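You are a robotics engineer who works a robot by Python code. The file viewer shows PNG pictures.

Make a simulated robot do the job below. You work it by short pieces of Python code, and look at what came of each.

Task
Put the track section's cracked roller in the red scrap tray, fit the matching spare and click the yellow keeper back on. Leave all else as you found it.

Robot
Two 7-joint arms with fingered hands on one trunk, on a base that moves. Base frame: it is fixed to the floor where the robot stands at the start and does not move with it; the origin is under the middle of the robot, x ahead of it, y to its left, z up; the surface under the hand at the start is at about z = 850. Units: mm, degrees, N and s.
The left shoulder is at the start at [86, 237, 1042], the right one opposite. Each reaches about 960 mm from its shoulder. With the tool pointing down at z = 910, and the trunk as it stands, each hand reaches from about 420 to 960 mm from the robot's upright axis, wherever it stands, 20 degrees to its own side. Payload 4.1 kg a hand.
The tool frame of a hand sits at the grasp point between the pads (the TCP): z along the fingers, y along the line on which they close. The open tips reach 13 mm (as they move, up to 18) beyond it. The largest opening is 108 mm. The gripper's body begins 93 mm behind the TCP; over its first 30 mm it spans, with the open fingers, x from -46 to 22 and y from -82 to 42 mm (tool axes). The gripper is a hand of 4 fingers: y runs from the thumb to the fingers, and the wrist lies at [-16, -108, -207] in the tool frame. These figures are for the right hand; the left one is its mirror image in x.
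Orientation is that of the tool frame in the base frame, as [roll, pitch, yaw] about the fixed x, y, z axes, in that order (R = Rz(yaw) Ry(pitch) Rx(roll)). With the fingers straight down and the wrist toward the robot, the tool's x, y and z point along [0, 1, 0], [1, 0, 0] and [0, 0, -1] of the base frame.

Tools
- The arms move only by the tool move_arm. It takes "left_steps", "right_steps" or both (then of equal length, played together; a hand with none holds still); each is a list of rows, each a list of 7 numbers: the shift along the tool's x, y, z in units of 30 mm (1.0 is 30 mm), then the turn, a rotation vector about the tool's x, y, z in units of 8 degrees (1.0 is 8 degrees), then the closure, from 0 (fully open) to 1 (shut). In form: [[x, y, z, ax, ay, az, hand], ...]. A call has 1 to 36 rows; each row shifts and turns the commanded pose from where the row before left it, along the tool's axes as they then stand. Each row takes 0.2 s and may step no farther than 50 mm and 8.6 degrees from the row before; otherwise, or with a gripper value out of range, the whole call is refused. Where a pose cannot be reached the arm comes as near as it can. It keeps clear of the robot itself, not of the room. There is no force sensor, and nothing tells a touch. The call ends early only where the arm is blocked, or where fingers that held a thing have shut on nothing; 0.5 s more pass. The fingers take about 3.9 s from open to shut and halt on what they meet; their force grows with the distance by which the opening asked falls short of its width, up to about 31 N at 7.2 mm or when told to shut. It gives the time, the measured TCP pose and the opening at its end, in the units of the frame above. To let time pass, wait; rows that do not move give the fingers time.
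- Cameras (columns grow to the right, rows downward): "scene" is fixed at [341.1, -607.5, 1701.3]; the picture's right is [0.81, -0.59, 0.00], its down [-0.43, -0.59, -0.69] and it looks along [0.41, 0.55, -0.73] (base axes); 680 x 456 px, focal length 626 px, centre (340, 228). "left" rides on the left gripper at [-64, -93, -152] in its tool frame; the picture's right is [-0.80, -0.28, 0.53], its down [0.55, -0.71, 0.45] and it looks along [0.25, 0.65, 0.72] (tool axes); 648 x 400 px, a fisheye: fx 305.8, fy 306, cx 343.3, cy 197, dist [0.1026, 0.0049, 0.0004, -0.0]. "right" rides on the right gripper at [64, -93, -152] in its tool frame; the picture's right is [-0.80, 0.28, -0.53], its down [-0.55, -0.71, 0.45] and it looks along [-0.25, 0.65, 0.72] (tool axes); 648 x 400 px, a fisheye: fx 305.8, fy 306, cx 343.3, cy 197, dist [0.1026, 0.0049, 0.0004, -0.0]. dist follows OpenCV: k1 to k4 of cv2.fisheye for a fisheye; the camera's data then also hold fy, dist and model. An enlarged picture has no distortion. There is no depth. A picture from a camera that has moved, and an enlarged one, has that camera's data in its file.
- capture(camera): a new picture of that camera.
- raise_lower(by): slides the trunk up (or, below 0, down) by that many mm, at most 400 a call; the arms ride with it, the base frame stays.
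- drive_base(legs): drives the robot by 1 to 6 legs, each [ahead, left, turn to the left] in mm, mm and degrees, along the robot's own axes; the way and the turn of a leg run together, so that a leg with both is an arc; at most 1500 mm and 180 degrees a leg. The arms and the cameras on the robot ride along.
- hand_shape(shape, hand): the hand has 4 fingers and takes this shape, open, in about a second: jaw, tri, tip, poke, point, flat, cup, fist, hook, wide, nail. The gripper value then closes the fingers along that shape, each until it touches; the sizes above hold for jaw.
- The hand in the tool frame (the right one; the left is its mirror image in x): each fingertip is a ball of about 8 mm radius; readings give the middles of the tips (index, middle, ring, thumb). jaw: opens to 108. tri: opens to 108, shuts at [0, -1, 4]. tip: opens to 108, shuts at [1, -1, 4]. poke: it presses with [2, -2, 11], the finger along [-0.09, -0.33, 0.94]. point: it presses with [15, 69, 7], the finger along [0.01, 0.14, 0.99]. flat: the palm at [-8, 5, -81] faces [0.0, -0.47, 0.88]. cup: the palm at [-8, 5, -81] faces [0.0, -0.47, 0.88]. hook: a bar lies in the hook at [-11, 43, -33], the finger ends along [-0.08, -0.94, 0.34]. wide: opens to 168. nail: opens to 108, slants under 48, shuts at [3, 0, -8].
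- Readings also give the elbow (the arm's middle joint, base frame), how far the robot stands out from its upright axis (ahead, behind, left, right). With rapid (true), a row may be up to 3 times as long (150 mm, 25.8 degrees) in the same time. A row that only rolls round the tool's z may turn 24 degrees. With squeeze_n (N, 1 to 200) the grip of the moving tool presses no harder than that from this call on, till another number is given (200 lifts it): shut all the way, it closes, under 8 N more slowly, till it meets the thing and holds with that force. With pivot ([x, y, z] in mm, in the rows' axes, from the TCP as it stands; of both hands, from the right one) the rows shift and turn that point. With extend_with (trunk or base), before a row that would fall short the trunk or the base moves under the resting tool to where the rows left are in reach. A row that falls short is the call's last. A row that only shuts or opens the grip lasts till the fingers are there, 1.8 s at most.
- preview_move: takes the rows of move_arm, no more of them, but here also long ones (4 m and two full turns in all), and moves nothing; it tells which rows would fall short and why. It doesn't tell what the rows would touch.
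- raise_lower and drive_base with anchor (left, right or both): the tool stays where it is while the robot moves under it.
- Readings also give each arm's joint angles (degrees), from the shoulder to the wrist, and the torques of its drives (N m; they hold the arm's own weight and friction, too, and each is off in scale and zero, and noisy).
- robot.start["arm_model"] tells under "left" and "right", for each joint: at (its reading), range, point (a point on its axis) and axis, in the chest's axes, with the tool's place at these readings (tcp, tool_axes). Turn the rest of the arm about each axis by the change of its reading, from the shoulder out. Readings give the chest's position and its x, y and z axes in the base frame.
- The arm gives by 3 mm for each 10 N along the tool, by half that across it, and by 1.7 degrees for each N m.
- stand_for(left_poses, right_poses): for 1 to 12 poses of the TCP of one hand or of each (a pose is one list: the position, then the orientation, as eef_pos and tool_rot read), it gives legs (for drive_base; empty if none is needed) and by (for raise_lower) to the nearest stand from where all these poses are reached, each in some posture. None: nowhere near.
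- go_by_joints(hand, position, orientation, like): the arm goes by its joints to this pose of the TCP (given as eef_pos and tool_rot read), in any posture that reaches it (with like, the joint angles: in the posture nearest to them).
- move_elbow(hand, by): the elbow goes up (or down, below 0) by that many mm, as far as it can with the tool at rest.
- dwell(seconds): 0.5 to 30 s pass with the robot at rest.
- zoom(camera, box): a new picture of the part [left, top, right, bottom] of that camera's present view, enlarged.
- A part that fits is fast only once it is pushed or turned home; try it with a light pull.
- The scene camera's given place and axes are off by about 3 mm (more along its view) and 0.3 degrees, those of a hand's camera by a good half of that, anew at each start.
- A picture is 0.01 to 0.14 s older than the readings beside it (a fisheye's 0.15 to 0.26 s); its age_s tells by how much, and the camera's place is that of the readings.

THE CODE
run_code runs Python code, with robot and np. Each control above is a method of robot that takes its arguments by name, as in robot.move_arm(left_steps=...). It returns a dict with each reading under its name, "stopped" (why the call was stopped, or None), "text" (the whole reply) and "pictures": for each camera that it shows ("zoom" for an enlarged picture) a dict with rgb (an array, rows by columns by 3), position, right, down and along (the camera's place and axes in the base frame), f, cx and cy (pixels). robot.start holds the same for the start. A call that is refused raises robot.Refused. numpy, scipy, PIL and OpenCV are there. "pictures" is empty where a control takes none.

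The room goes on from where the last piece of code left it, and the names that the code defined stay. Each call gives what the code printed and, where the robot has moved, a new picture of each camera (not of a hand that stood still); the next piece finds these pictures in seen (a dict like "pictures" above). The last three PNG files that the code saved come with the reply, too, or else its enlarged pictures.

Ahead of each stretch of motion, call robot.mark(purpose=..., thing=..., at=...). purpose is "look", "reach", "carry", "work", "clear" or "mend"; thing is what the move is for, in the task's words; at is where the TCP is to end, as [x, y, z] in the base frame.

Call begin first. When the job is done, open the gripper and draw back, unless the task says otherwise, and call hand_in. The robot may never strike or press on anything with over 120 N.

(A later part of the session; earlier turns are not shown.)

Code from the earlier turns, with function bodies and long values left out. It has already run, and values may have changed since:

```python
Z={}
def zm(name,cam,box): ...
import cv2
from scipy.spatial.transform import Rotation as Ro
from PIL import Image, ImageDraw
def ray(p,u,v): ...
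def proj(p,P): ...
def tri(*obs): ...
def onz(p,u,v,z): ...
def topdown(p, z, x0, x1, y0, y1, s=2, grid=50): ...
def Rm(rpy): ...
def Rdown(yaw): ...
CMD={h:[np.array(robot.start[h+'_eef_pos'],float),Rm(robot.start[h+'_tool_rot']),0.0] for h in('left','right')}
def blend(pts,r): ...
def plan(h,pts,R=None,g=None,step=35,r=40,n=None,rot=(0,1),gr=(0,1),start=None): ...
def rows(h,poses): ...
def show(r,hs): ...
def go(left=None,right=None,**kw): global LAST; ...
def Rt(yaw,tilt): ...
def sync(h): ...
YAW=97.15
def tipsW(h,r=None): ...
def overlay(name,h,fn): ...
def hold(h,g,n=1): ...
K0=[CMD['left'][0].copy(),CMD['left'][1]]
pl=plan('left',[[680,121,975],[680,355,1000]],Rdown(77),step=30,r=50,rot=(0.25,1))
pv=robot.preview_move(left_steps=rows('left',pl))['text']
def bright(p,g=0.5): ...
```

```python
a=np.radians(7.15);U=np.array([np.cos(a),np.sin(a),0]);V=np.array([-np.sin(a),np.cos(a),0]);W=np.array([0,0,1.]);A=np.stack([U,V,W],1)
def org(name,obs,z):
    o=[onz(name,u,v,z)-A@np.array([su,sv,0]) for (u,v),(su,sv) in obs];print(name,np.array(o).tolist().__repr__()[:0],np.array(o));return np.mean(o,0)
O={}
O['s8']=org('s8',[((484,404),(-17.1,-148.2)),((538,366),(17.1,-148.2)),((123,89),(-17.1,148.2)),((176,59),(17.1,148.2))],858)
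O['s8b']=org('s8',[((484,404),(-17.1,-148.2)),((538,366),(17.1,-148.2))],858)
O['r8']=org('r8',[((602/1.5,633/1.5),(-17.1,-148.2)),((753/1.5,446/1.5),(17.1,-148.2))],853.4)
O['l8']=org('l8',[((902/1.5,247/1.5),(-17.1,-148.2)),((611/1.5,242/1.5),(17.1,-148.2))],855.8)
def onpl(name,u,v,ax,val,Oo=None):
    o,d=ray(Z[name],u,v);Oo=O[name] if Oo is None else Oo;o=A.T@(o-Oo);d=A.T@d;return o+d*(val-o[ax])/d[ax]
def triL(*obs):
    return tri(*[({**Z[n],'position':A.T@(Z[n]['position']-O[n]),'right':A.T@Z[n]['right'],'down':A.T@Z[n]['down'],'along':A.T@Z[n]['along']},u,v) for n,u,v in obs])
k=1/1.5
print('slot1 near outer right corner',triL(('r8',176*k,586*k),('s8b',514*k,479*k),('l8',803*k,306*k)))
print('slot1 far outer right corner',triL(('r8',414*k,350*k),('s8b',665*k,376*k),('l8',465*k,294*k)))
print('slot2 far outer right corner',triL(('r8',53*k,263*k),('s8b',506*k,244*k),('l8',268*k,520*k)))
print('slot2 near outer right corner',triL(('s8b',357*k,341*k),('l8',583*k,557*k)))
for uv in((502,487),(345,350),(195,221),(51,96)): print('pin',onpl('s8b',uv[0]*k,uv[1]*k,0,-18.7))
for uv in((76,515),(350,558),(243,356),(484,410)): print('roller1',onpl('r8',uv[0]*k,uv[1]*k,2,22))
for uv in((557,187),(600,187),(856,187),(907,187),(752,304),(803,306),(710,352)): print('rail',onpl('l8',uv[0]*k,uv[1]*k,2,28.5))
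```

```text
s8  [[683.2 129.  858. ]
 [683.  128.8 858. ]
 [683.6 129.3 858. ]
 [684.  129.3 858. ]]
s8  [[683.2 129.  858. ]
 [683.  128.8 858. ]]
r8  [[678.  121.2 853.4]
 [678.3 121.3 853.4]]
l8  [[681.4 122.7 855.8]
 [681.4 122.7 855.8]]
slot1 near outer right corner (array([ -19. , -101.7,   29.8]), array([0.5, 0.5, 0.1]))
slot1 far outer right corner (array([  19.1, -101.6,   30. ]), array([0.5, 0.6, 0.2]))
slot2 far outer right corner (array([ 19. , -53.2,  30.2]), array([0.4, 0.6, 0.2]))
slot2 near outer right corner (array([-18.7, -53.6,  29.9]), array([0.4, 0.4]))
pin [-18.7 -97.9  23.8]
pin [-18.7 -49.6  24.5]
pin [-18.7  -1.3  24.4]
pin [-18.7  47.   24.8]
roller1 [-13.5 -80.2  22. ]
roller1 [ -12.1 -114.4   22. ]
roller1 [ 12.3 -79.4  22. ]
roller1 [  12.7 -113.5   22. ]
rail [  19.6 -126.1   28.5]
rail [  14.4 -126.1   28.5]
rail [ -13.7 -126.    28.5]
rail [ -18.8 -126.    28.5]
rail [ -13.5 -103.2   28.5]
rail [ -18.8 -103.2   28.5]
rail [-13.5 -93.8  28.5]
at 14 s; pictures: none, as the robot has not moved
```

```python
def circ(c,R_,u,AA=None):
    t=np.linspace(0,2*np.pi,73);return np.array(c)+np.stack([np.full_like(t,u),R_*np.cos(t),R_*np.sin(t)],1)@(A if AA is None else AA).T
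def roller(c,R_=17,hw=12.5,AA=None): return [circ(c,R_,hw-.8,AA),circ(c,R_,-hw+.8,AA),circ(c,2.8,19,AA),circ(c,2.8,-19,AA)]
def rails(o,zt=29.5,L=(-126,126)): return [o+np.array([[u,L[0],zt],[u,L[1],zt]])@A.T for u in(-19,-14,14,19)]
def draw(name,lines,fn,s=1.5,g=0.6,balls=(),col=(0,255,0),lines2=()):
    p=Z[name];im=cv2.resize(bright(p,g),None,fx=s,fy=s,interpolation=cv2.INTER_CUBIC)
    for ls,c in((lines,col),(lines2,(255,0,255))):
        for L in ls: cv2.polylines(im,[np.round((proj(p,L)*s-0.5)*16).astype(np.int32)],False,c,1,cv2.LINE_AA,4)
    for T in balls:
        d=T-p['position'];d/=np.linalg.norm(d);e1=np.cross(d,[0,0,1.]);e1/=np.linalg.norm(e1);e2=np.cross(d,e1);t=np.linspace(0,2*np.pi,50)[:,None]
        cv2.polylines(im,[np.round((proj(p,T+8*(np.cos(t)*e1+np.sin(t)*e2))*s-.5)*16).astype(np.int32)],False,(255,0,0),1,cv2.LINE_AA,4)
    Image.fromarray(im).save(fn)
def track(o,za=23.3,skip=()): return sum([roller(o+A@[0,i*48.3-0.5,za]) for i in(-2,-1,0) if i not in skip],[])+rails(o)
for n in('s8b','l8','r8'): draw(n,track(O[n]),n+'.png')
```

```text
at 14 s; pictures: s8b.png, l8.png, r8.png
```

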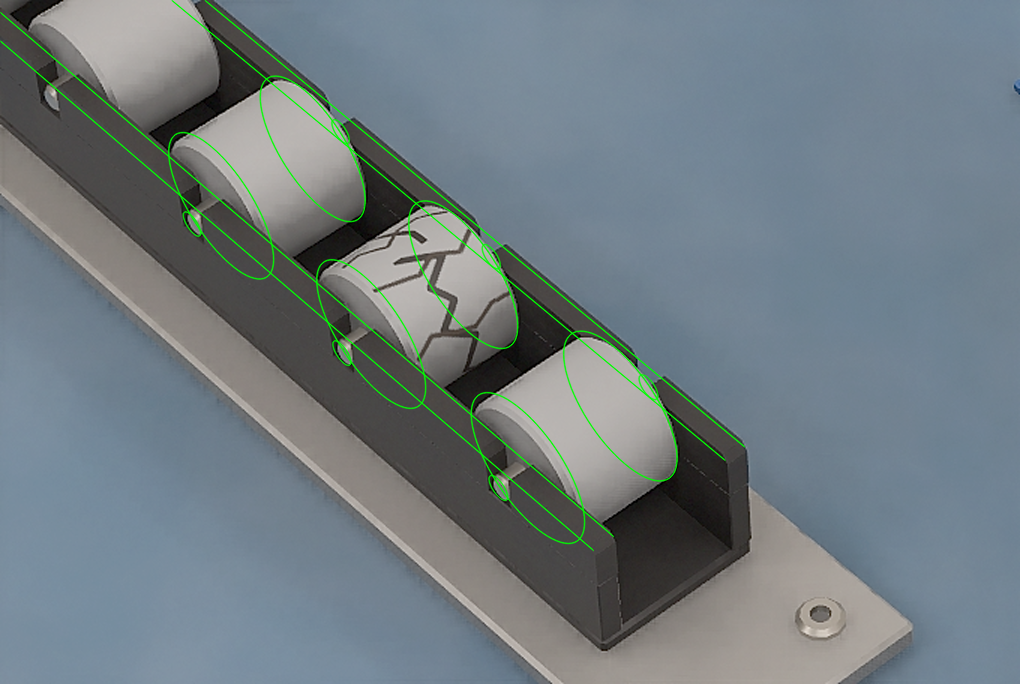

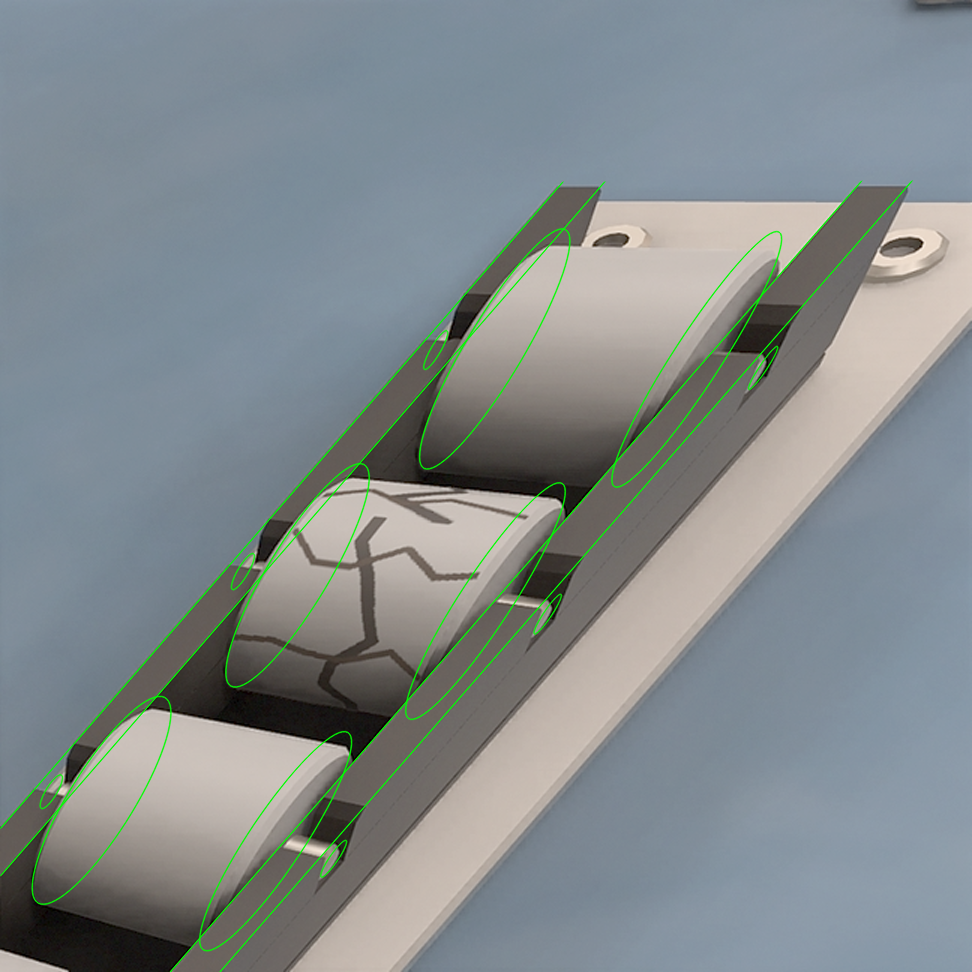

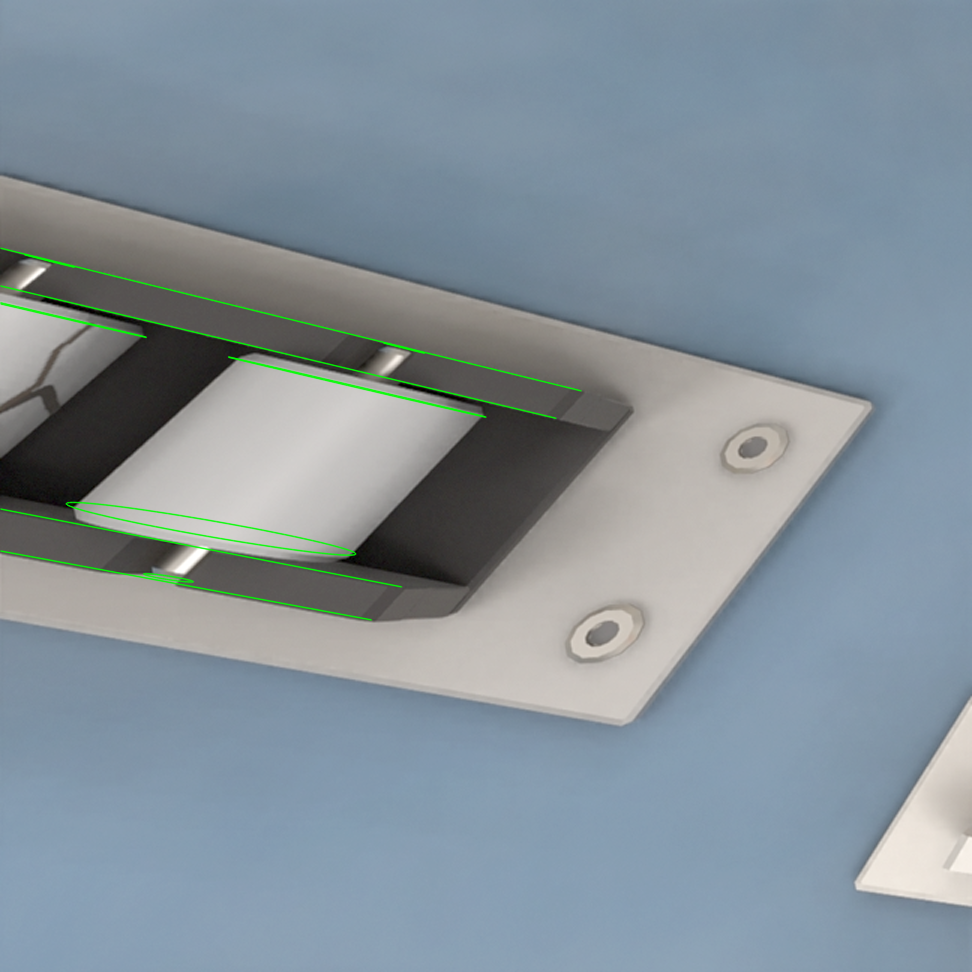

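```python
RR=16.2
def roller(c,R_=RR,hw=12.7,AA=None): return [circ(c,R_,hw-.9,AA),circ(c,R_,-hw+.9,AA),circ(c,2.6,18.5,AA),circ(c,2.6,-18.5,AA)]
def track(o,za=22.9,skip=()): return sum([roller(o+A@[0,i*48.3-0.5,za]) for i in(-2,-1,0) if i not in skip],[])+rails(o)
draw('l8',track(O['l8']),'l8.png')
Hr=(np.array([700.2,-205,850.6])+np.array([686.9,-98.6,850.7]))/2
O['r_sp']=Hr;O['r_sp2']=Hr
O['s_sp2']=onz('s_sp2',463,340,855.5)+V*53.6
print(Hr,O['s_sp2'])
print('slot near outer right',triL(('r_sp',483,410),('r_sp2',441,566),('s_sp2',362,281)))
print('slot far outer right',triL(('r_sp',535,268),('r_sp2',514,389),('s_sp2',464,199)))
print('wall near outer left end',triL(('r_sp',165,291),('r_sp2',102,513),('s_sp2',172,109)))
print('pin end',triL(('r_sp',455,409),('r_sp2',421,556),('s_sp2',352,285)))
for n in('r_sp','s_sp2'): draw(n,roller(O[n]+A@[0,-27.5,22.5])+rails(O[n],29.3,(-45,45)),n+'.png')
```

```text
[ 693.5 -151.8  850.7] [ 697.  -143.4  855.5]
slot near outer right (array([-19.1, -33.2,  26.9]), array([0.4, 0.1, 0.5]))
slot far outer right (array([ 19.7, -32.9,  26.8]), array([0.2, 0.2, 0.2]))
wall near outer left end (array([-18.7,  45.5,  26.8]), array([0.4, 0.3, 0.4]))
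pin end (array([-18.7, -28.4,  19.1]), array([0.2, 0.1, 0.1]))
at 14 s; pictures: l8.png, r_sp.png, s_sp2.png
```

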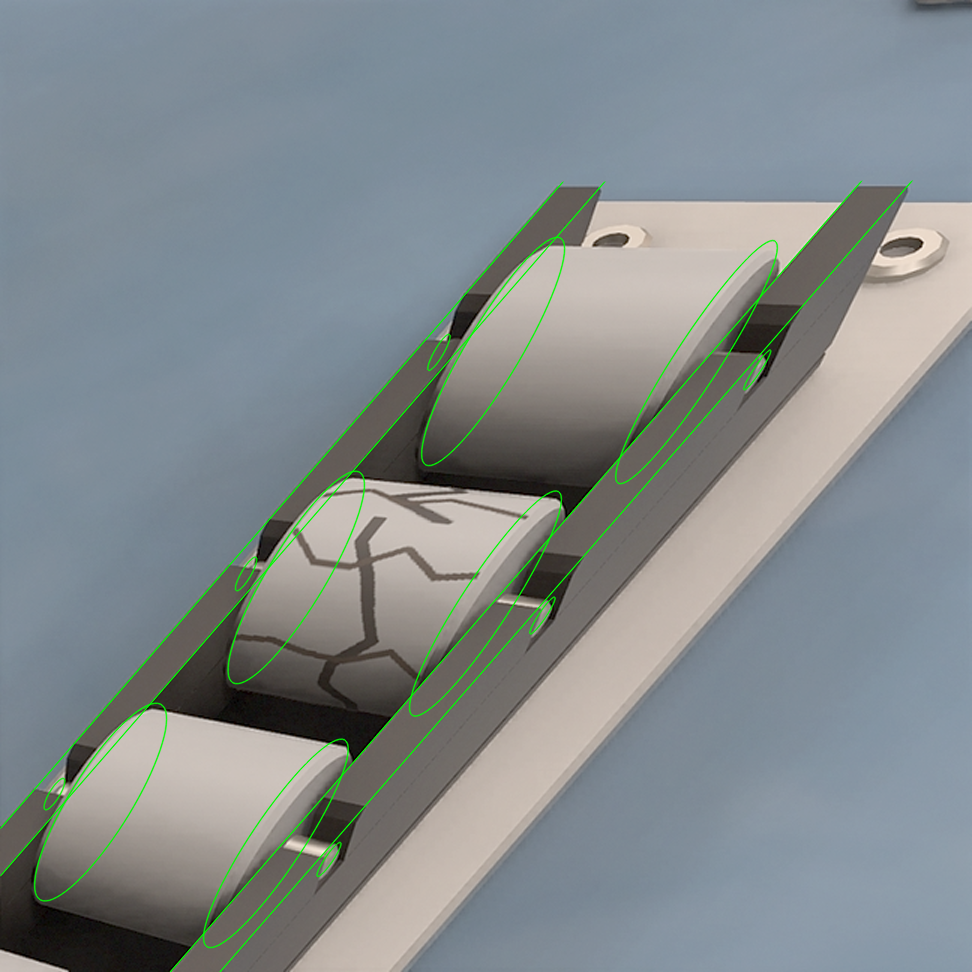

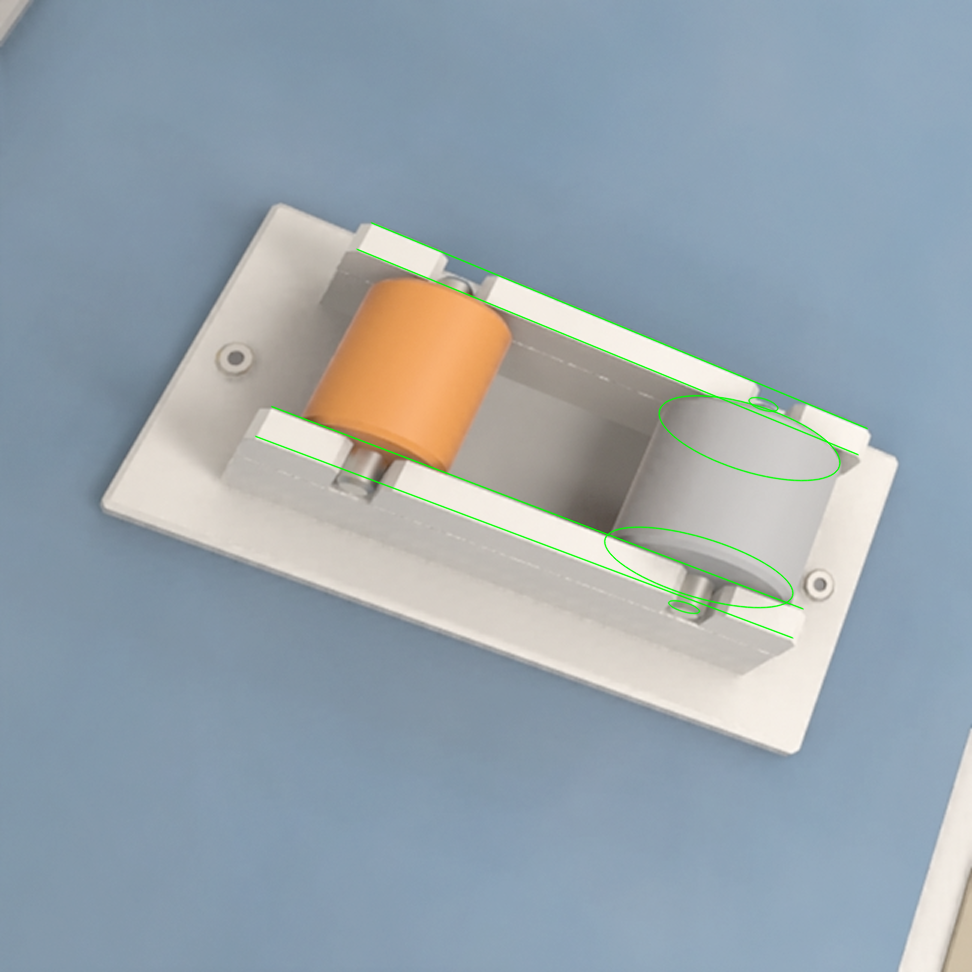

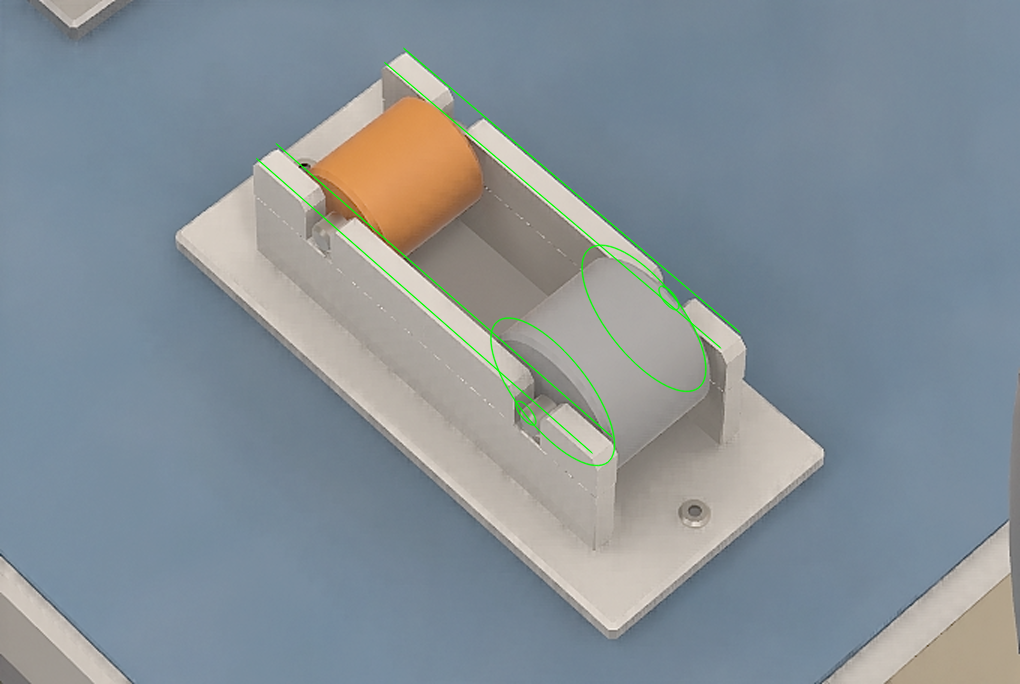

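```python
sync('right')
pl=plan('right',[[690,62,1000],[684.3,73.5,922]],Rdown(YAW),0.62,r=70)
pv=robot.preview_move(right_steps=rows('right',pl))['text'];print(len(pl),pv)
if pv.startswith('every'):
    robot.mark(purpose='reach',thing='cracked roller',at=[684.3,73.5,922])
    LAST=robot.hand_shape(shape='tip',hand='right');show(LAST,['right'])
    r=go(right=pl)
    zm('r9','right',[230,170,400,340])
```

```text
13 every row is in reach
right fingertips at the last pose, as now bent (base frame): [[742.0, 88.0, 918.0], [745.0, 69.0, 918.0], [747.0, 52.0, 922.0], [623.0, 57.0, 920.0]]
t 14.9 stopped None chest [165.7, 0.6, 1033.7]
right cmd [ 815.2 -183.  1099.4] [180.    0.   89.9] meas [815.1, -183.1, 1099.5] [180.0, 0.0, 89.9] gap 99.8
  tips [[1.2, 61.0, 3.6], [-11.2, -3.7, -49.3], [-27.0, -8.0, -55.6], [-7.1, -60.9, 2.1]]
  q [94.9, 61.4, -52.4, 87.3, -102.9, 93.1, -135.1] tau [22.39, 5.73, 8.38, -1.62, 0.11, -0.55, -0.07] elbow [543.2, -457.5, 1173.7]
t 18.8 stopped None chest [165.7, 2.0, 1036.4]
right cmd [684.3  73.5 922. ] [-180.     0.    97.2] meas [683.6, 72.3, 922.3] [180.0, 0.3, 96.9] gap 40.7
  tips [[1.0, 27.6, 3.8], [-8.1, -4.5, -51.4], [-27.1, -8.3, -60.0], [-1.8, -29.6, 2.8]]
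  q [94.5, 31.9, -63.7, 107.1, -116.1, 95.4, -95.6] tau [21.63, 6.4, 8.75, -1.57, -0.16, -0.11, -0.02] elbow [628.3, -290.4, 1120.9]
r9 {'f': 1078.4, 'cx': 435.3, 'cy': 98.4, 'rgb': (648, 648, 3)}
at 19 s; pictures: scene, right, 076_zoom.png
```

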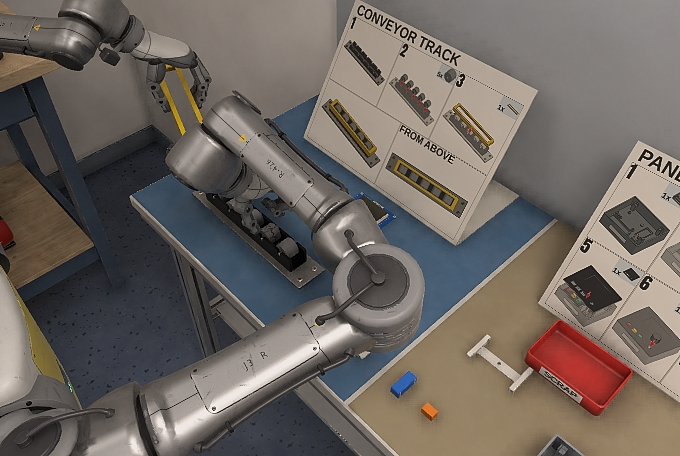

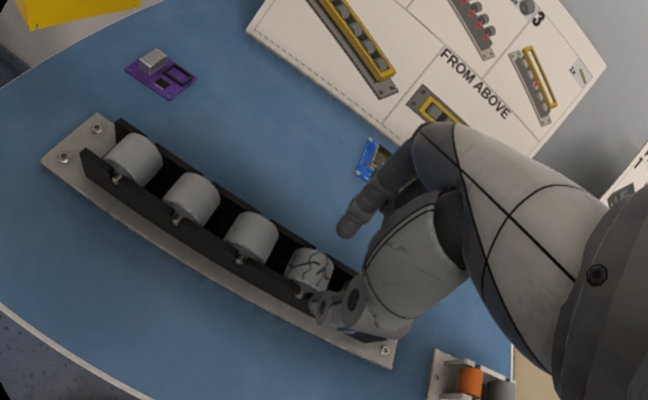

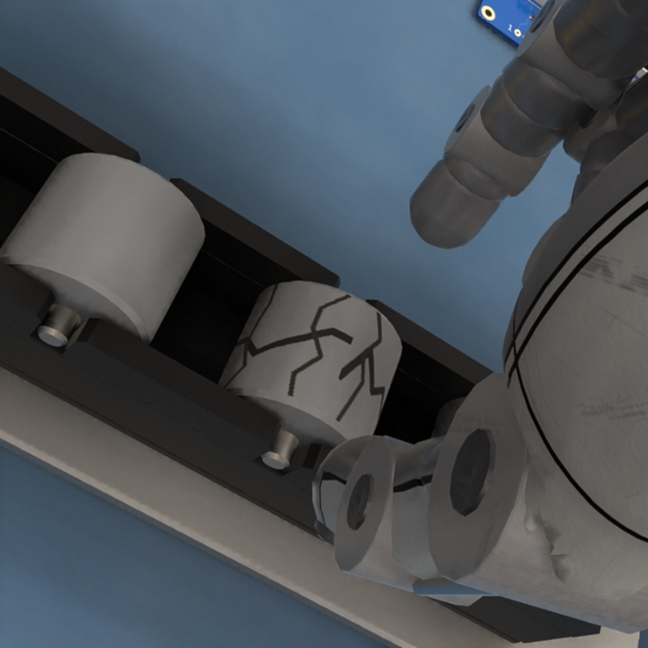

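```python
zm('r9a','right',[35,100,135,200]);zm('r9b','right',[345,310,425,390]);zm('l9','left',[555,10,648,130])
```

```text
r9a {'f': 1075.1, 'cx': 1468.8, 'cy': 547.9, 'rgb': (648, 648, 3)}
r9b {'f': 1984.2, 'cx': 20.7, 'cy': -756.3, 'rgb': (648, 648, 3)}
l9 {'f': 953.0, 'cx': -752.0, 'cy': 872.2, 'rgb': (648, 648, 3)}
at 19 s; pictures: 078_zoom.png, 079_zoom.png, 080_zoom.png
```

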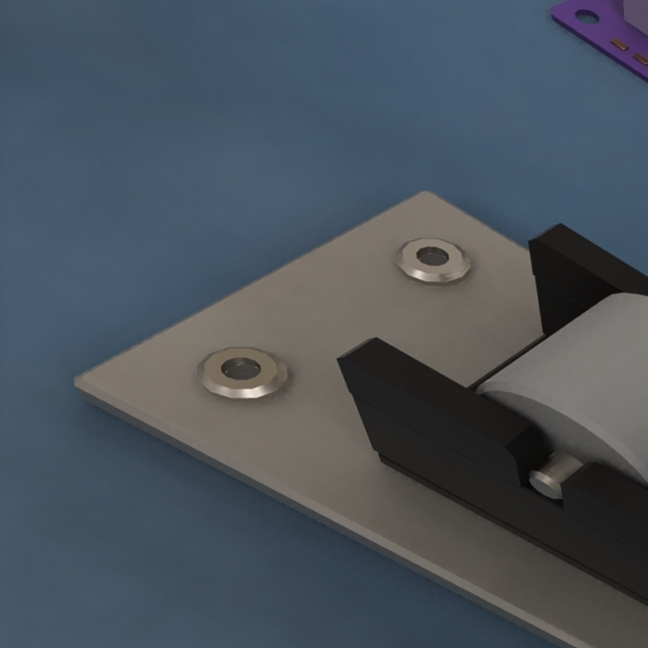

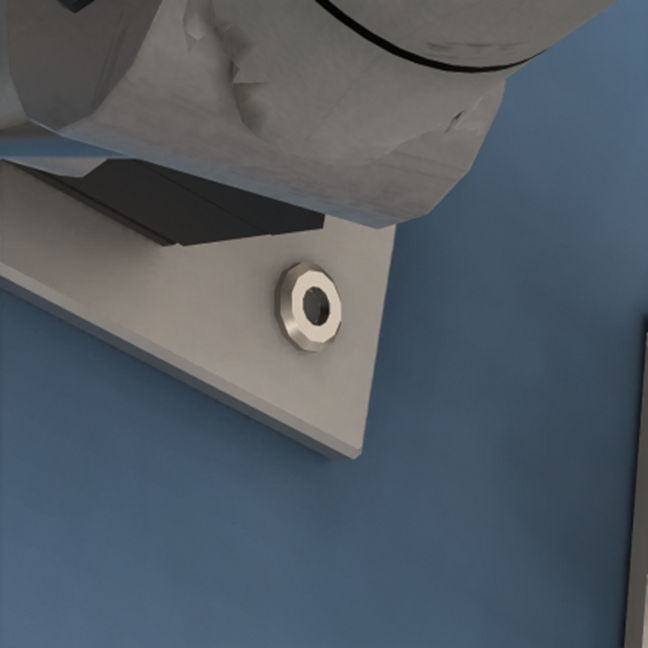

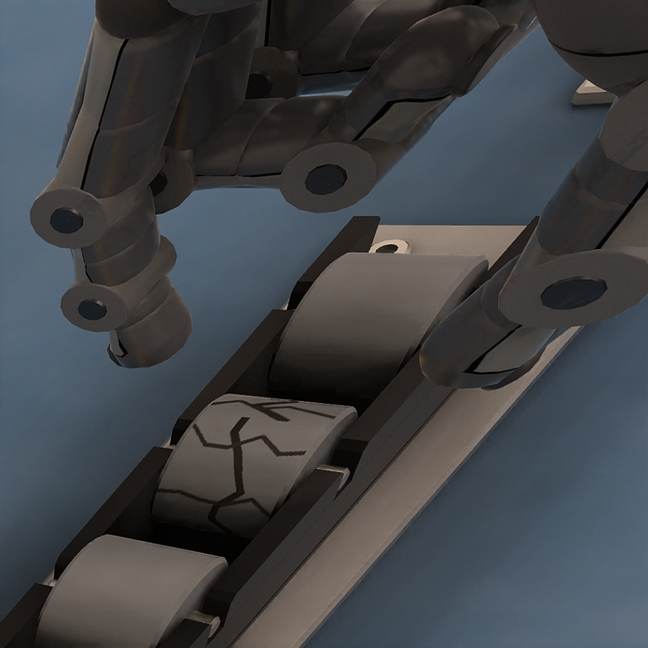

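```python
from scipy.optimize import least_squares
def fitpose(obs,o0,yaw0=7.15,fixyaw=False):
    def res(x):
        B=Ro.from_euler('z',yaw0 if fixyaw else x[3],degrees=True).as_matrix();out=[]
        for n,u,v,L in obs:
            o,d=ray(Z[n],u,v);e=x[:3]+B@np.array(L,float)-o;out+=list(e-d*(e@d))
        return out
    s=least_squares(res,[*o0,yaw0]);print('fit',s.x.round(2).tolist(),'res',np.linalg.norm(s.fun.reshape(-1,3),axis=1));return s.x
x=fitpose([('r9a',240,369,(-17.1,148.2,0)),('r9a',432,256,(17.1,148.2,0)),('r9b',316,306,(-17.1,-148.2,0))],O['r8'])
for n in('r9','r9a'):O[n]=x[:3]
O['l9']=O['l8']
print('pins',triL(('r9',275,460),('s8b',345/1.5,350/1.5)),triL(('r9',52,335),('s8b',195/1.5,221/1.5)),triL(('r9a',546,485),('s8',170,107)))
print('slot',triL(('r9',377,299),('r8',53/1.5,263/1.5),('s8b',506/1.5,244/1.5)))
RR=16
def roller(c,R_=RR,hw=12.7,AA=None): return [circ(c,R_,hw-.9,AA),circ(c,R_,-hw+.9,AA),circ(c,2.9,18.5,AA),circ(c,2.9,-18.5,AA)]
def track(o,za=22.7,skip=()): return sum([roller(o+A@[0,i*48.3,za]) for i in(-2,-1,0) if i not in skip],[])+rails(o)
draw('r9',track(O['r9']),'o1.png',balls=tipsW('right')[[0,3]])
draw('l9',track(O['l9']),'o2.png',balls=tipsW('right')[[0,3]]-O['r9']+O['l9'])
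```

```text
fit [679.63, 118.24, 856.1, 7.09] res [0.1 0.1 0. ]
pins (array([-18. , -48.1,  22.5]), array([0.2, 0.2])) (array([-17.8,   0.4,  22.4]), array([0.1, 0.1])) (array([-19.1,  96. ,  24.7]), array([0.1, 0.1]))
slot (array([ 19.2, -53.1,  30.1]), array([0.2, 0.5, 0.5]))
at 19 s; pictures: o1.png, o2.png
```

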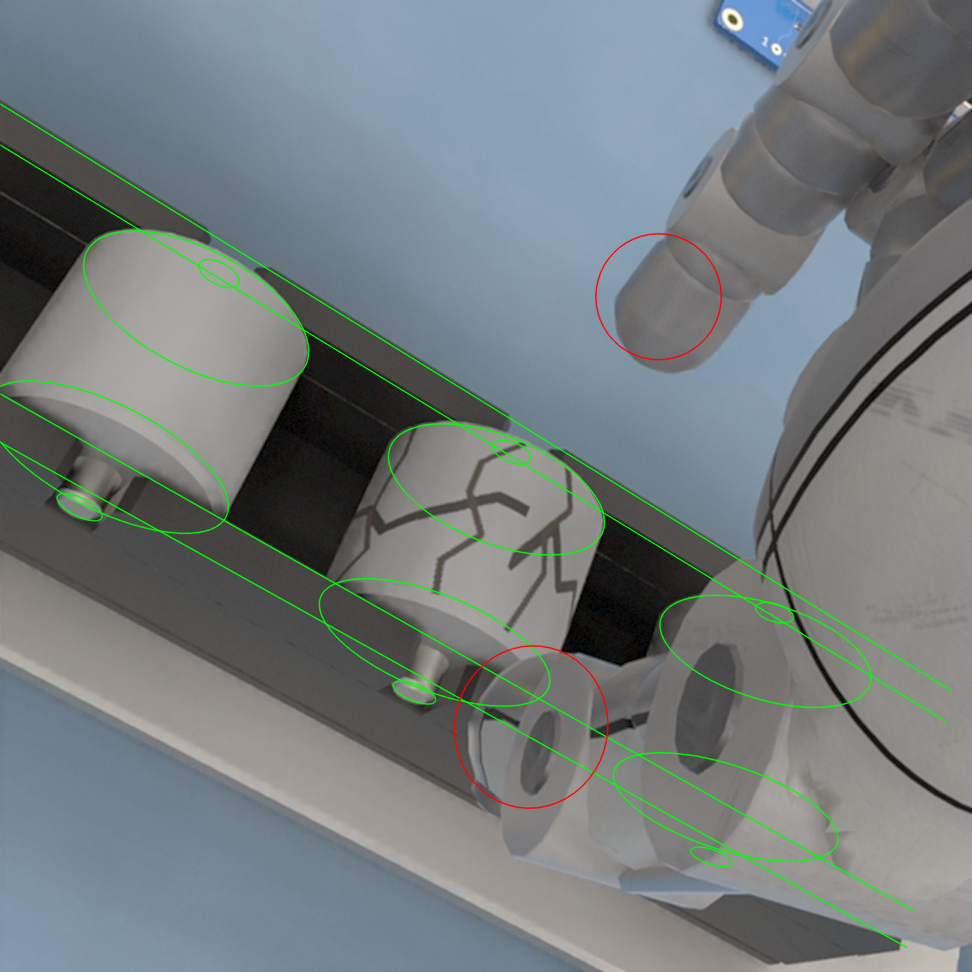

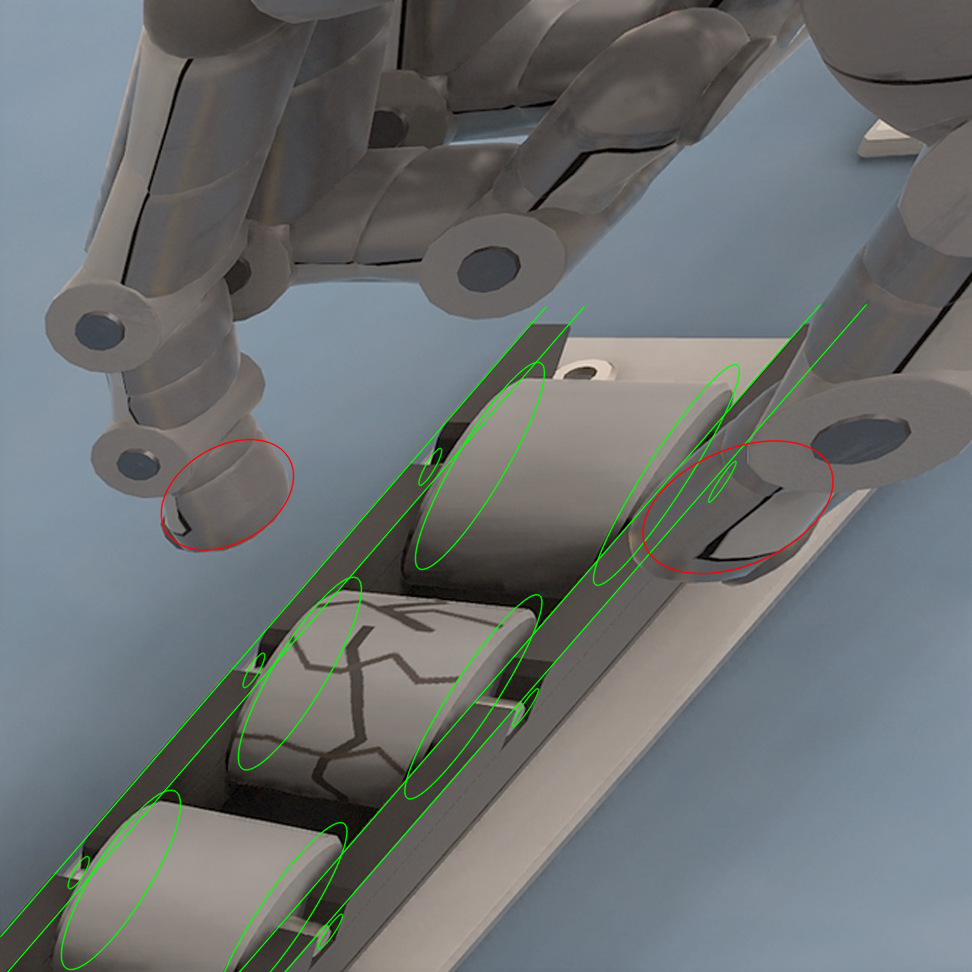

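```python
def refit(name,obs,z):
    o=[onz(name,u,v,z+L[2])-A@np.array(L,float) for u,v,L in obs];O[name]=np.mean(o,0);print(name,np.array(o))
k=1/1.5
RL=[onpl('l8',u*k,v*k,2,29.8) for u,v in((557,187),(600,187),(856,187),(465,294),(268,520),(75,744))];print(np.array(RL))
refit('l9',[(527*k,324*k,RL[0]),(570*k,324*k,RL[1]),(807*k,324*k,RL[2]),(443*k,423*k,RL[3]),(262*k,628*k,RL[4])],855.8)
print('index',triL(('r9',672*k,315*k),('l9',227*k,496*k)),A.T@(tipsW('right')[0]-O['r9']))
print('thumb',triL(('r9',545*k,742*k),('l9',718*k,520*k)),A.T@(tipsW('right')[3]-O['r9']))
zm('s9','scene',[225,180,315,256]);O['s9']=O['s8b']
draw('s9',track(O['s9']),'o2.png',balls=tipsW('right')[[0,3]]-O['r9']+O['s9'])
```

```text
[[  19.1 -124.5   29.8]
 [  13.9 -124.5   29.8]
 [ -14.  -124.4   29.8]
 [  18.9 -101.7   29.8]
 [  19.   -53.4   29.8]
 [  18.8   -5.2   29.8]]
l9 [[681.5 125.4 855.8]
 [681.  125.4 855.8]
 [680.7 125.4 855.8]
 [681.4 125.6 855.8]
 [681.8 125.1 855.8]]
index (array([ 25.5, -48.3,  61.7]), array([0.3, 0.3])) [ 25.8 -45.2  62.4]
thumb (array([-30.6, -51.3,  60.4]), array([0.4, 0.4])) [-31.4 -47.8  63.4]
s9 {'f': 3758.5, 'cx': 760.0, 'cy': 288.0, 'rgb': (456, 680, 3)}
at 19 s; pictures: o2.png
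```

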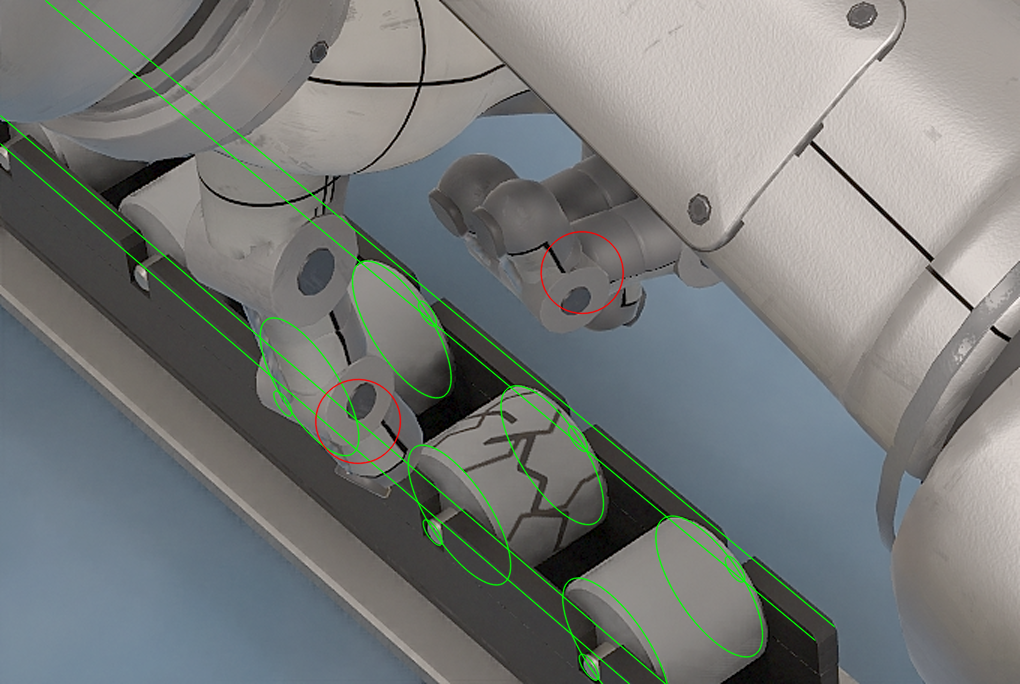

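```python
i_=triL(('r9',672*k,315*k),('l9',227*k,496*k),('s9',607*k,293*k));t_=triL(('r9',545*k,742*k),('l9',718*k,520*k),('s9',382*k,438*k))
print(i_,t_)
print(i_[0]-A.T@(tipsW('right')[0]-O['r9']),t_[0]-A.T@(tipsW('right')[3]-O['r9']))
for j,n in enumerate(('r9','l9','s9')): draw(n,track(O[n]),f'o{j}.png',balls=[O[n]+A@i_[0],O[n]+A@t_[0]])
```

```text
(array([ 27.1, -50.2,  59.4]), array([0.9, 0.8, 0.5])) (array([-30. , -51.7,  60. ]), array([0.8, 0.2, 0.8]))
[ 1.3 -4.9 -3. ] [ 1.3 -4.  -3.4]
at 19 s; pictures: o0.png, o1.png, o2.png
```

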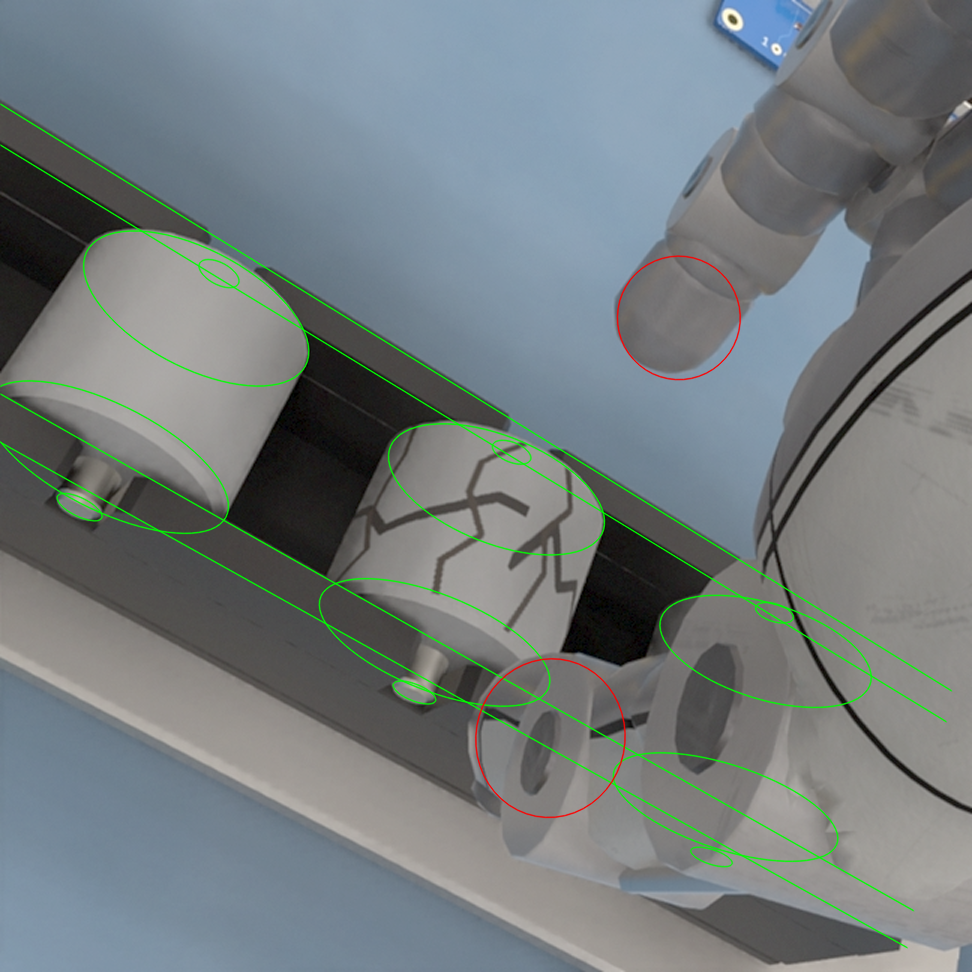

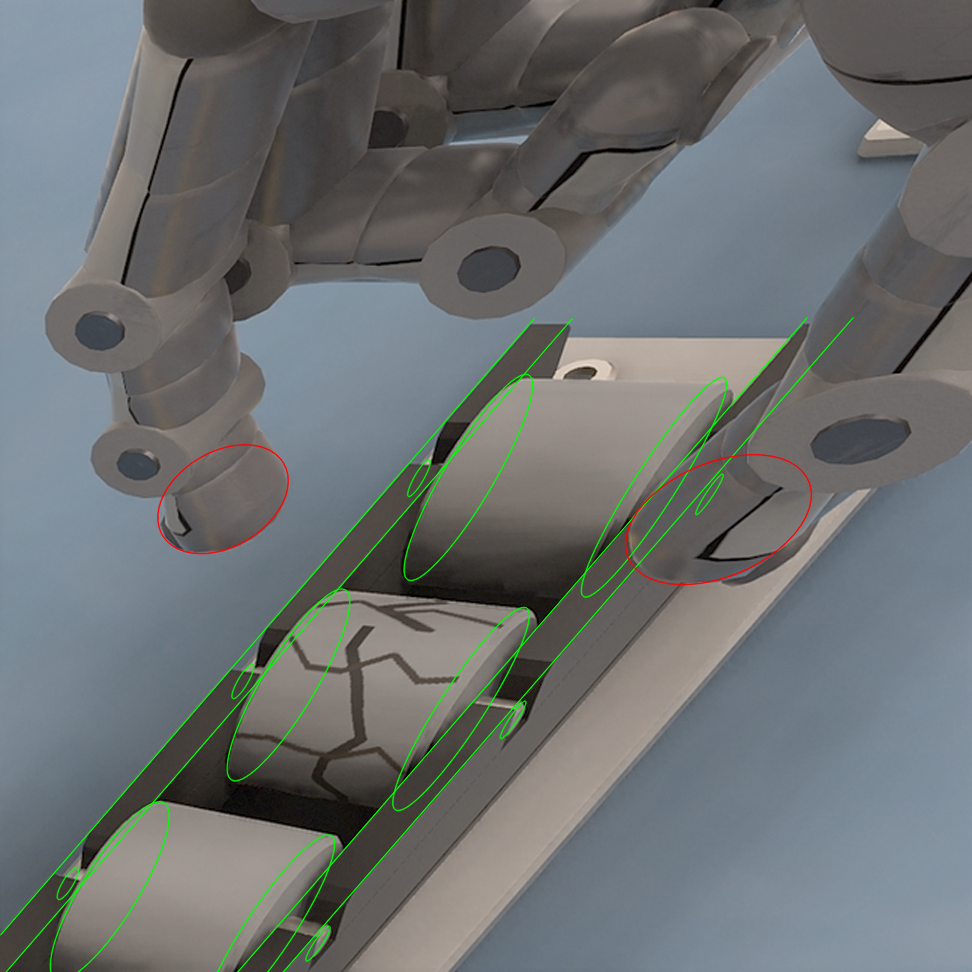

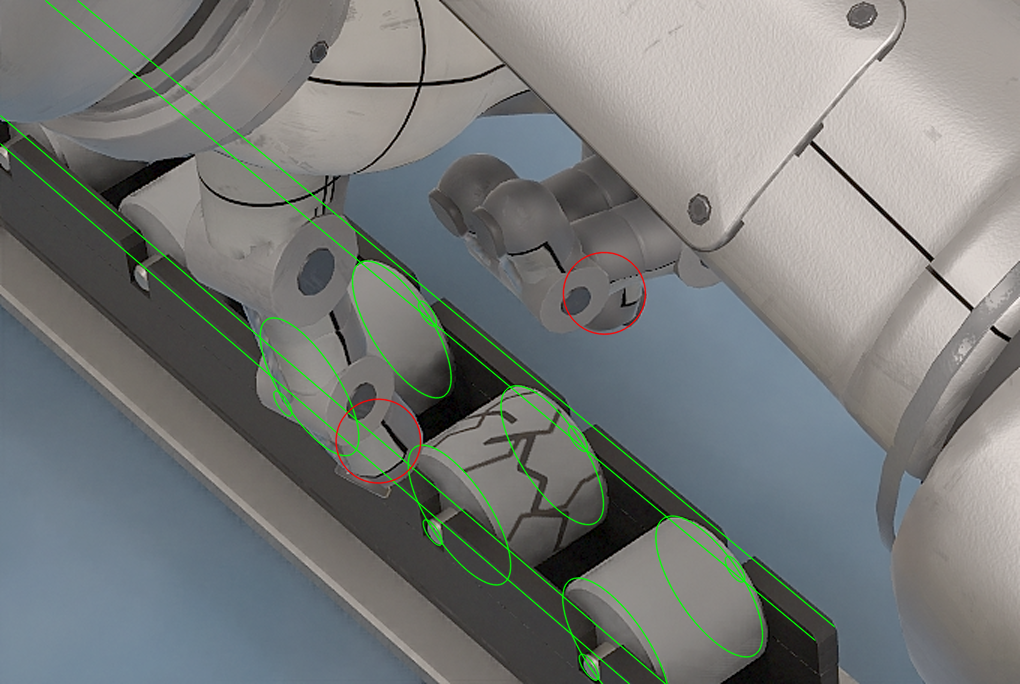

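```python
tgt=CMD['right'][0]+A@[1.5,2.2,-22.8]
robot.mark(purpose='reach',thing='cracked roller',at=tgt.tolist())
r=go(right=plan('right',[tgt],g=0.67,n=4))
def look(tag):
    zm('r'+tag,'right',[230,170,400,340]);zm('l'+tag,'left',[555,10,648,130]);zm('s'+tag,'scene',[225,190,315,266]);O['s'+tag]=O['s8b']
    for j,c in enumerate('rls'): draw(c+tag,[],f'o{j}.png')
look('10')
```

```text
t 20.1 stopped None chest [165.9, 2.1, 1036.4]
right cmd [685.5  75.9 899.2] [-180.     0.    97.2] meas [685.1, 74.4, 898.2] [-179.9, 0.3, 96.9] gap 36.2
  tips [[-0.3, 25.9, 4.0], [-8.1, -4.5, -51.4], [-27.1, -8.3, -60.0], [-1.9, -26.8, 2.4]]
  q [92.9, 31.0, -65.5, 107.4, -118.2, 94.3, -94.5] tau [22.41, 6.96, 9.21, -0.58, -0.18, -0.13, 0.0] elbow [626.9, -285.2, 1107.4]
r10 {'f': 1078.4, 'cx': 435.3, 'cy': 98.4, 'rgb': (648, 648, 3)}
l10 {'f': 953.0, 'cx': -752.0, 'cy': 872.2, 'rgb': (648, 648, 3)}
s10 {'f': 3758.5, 'cx': 760.0, 'cy': 228.0, 'rgb': (456, 680, 3)}
at 20 s; pictures: scene, right, o0.png, o1.png, o2.png
```

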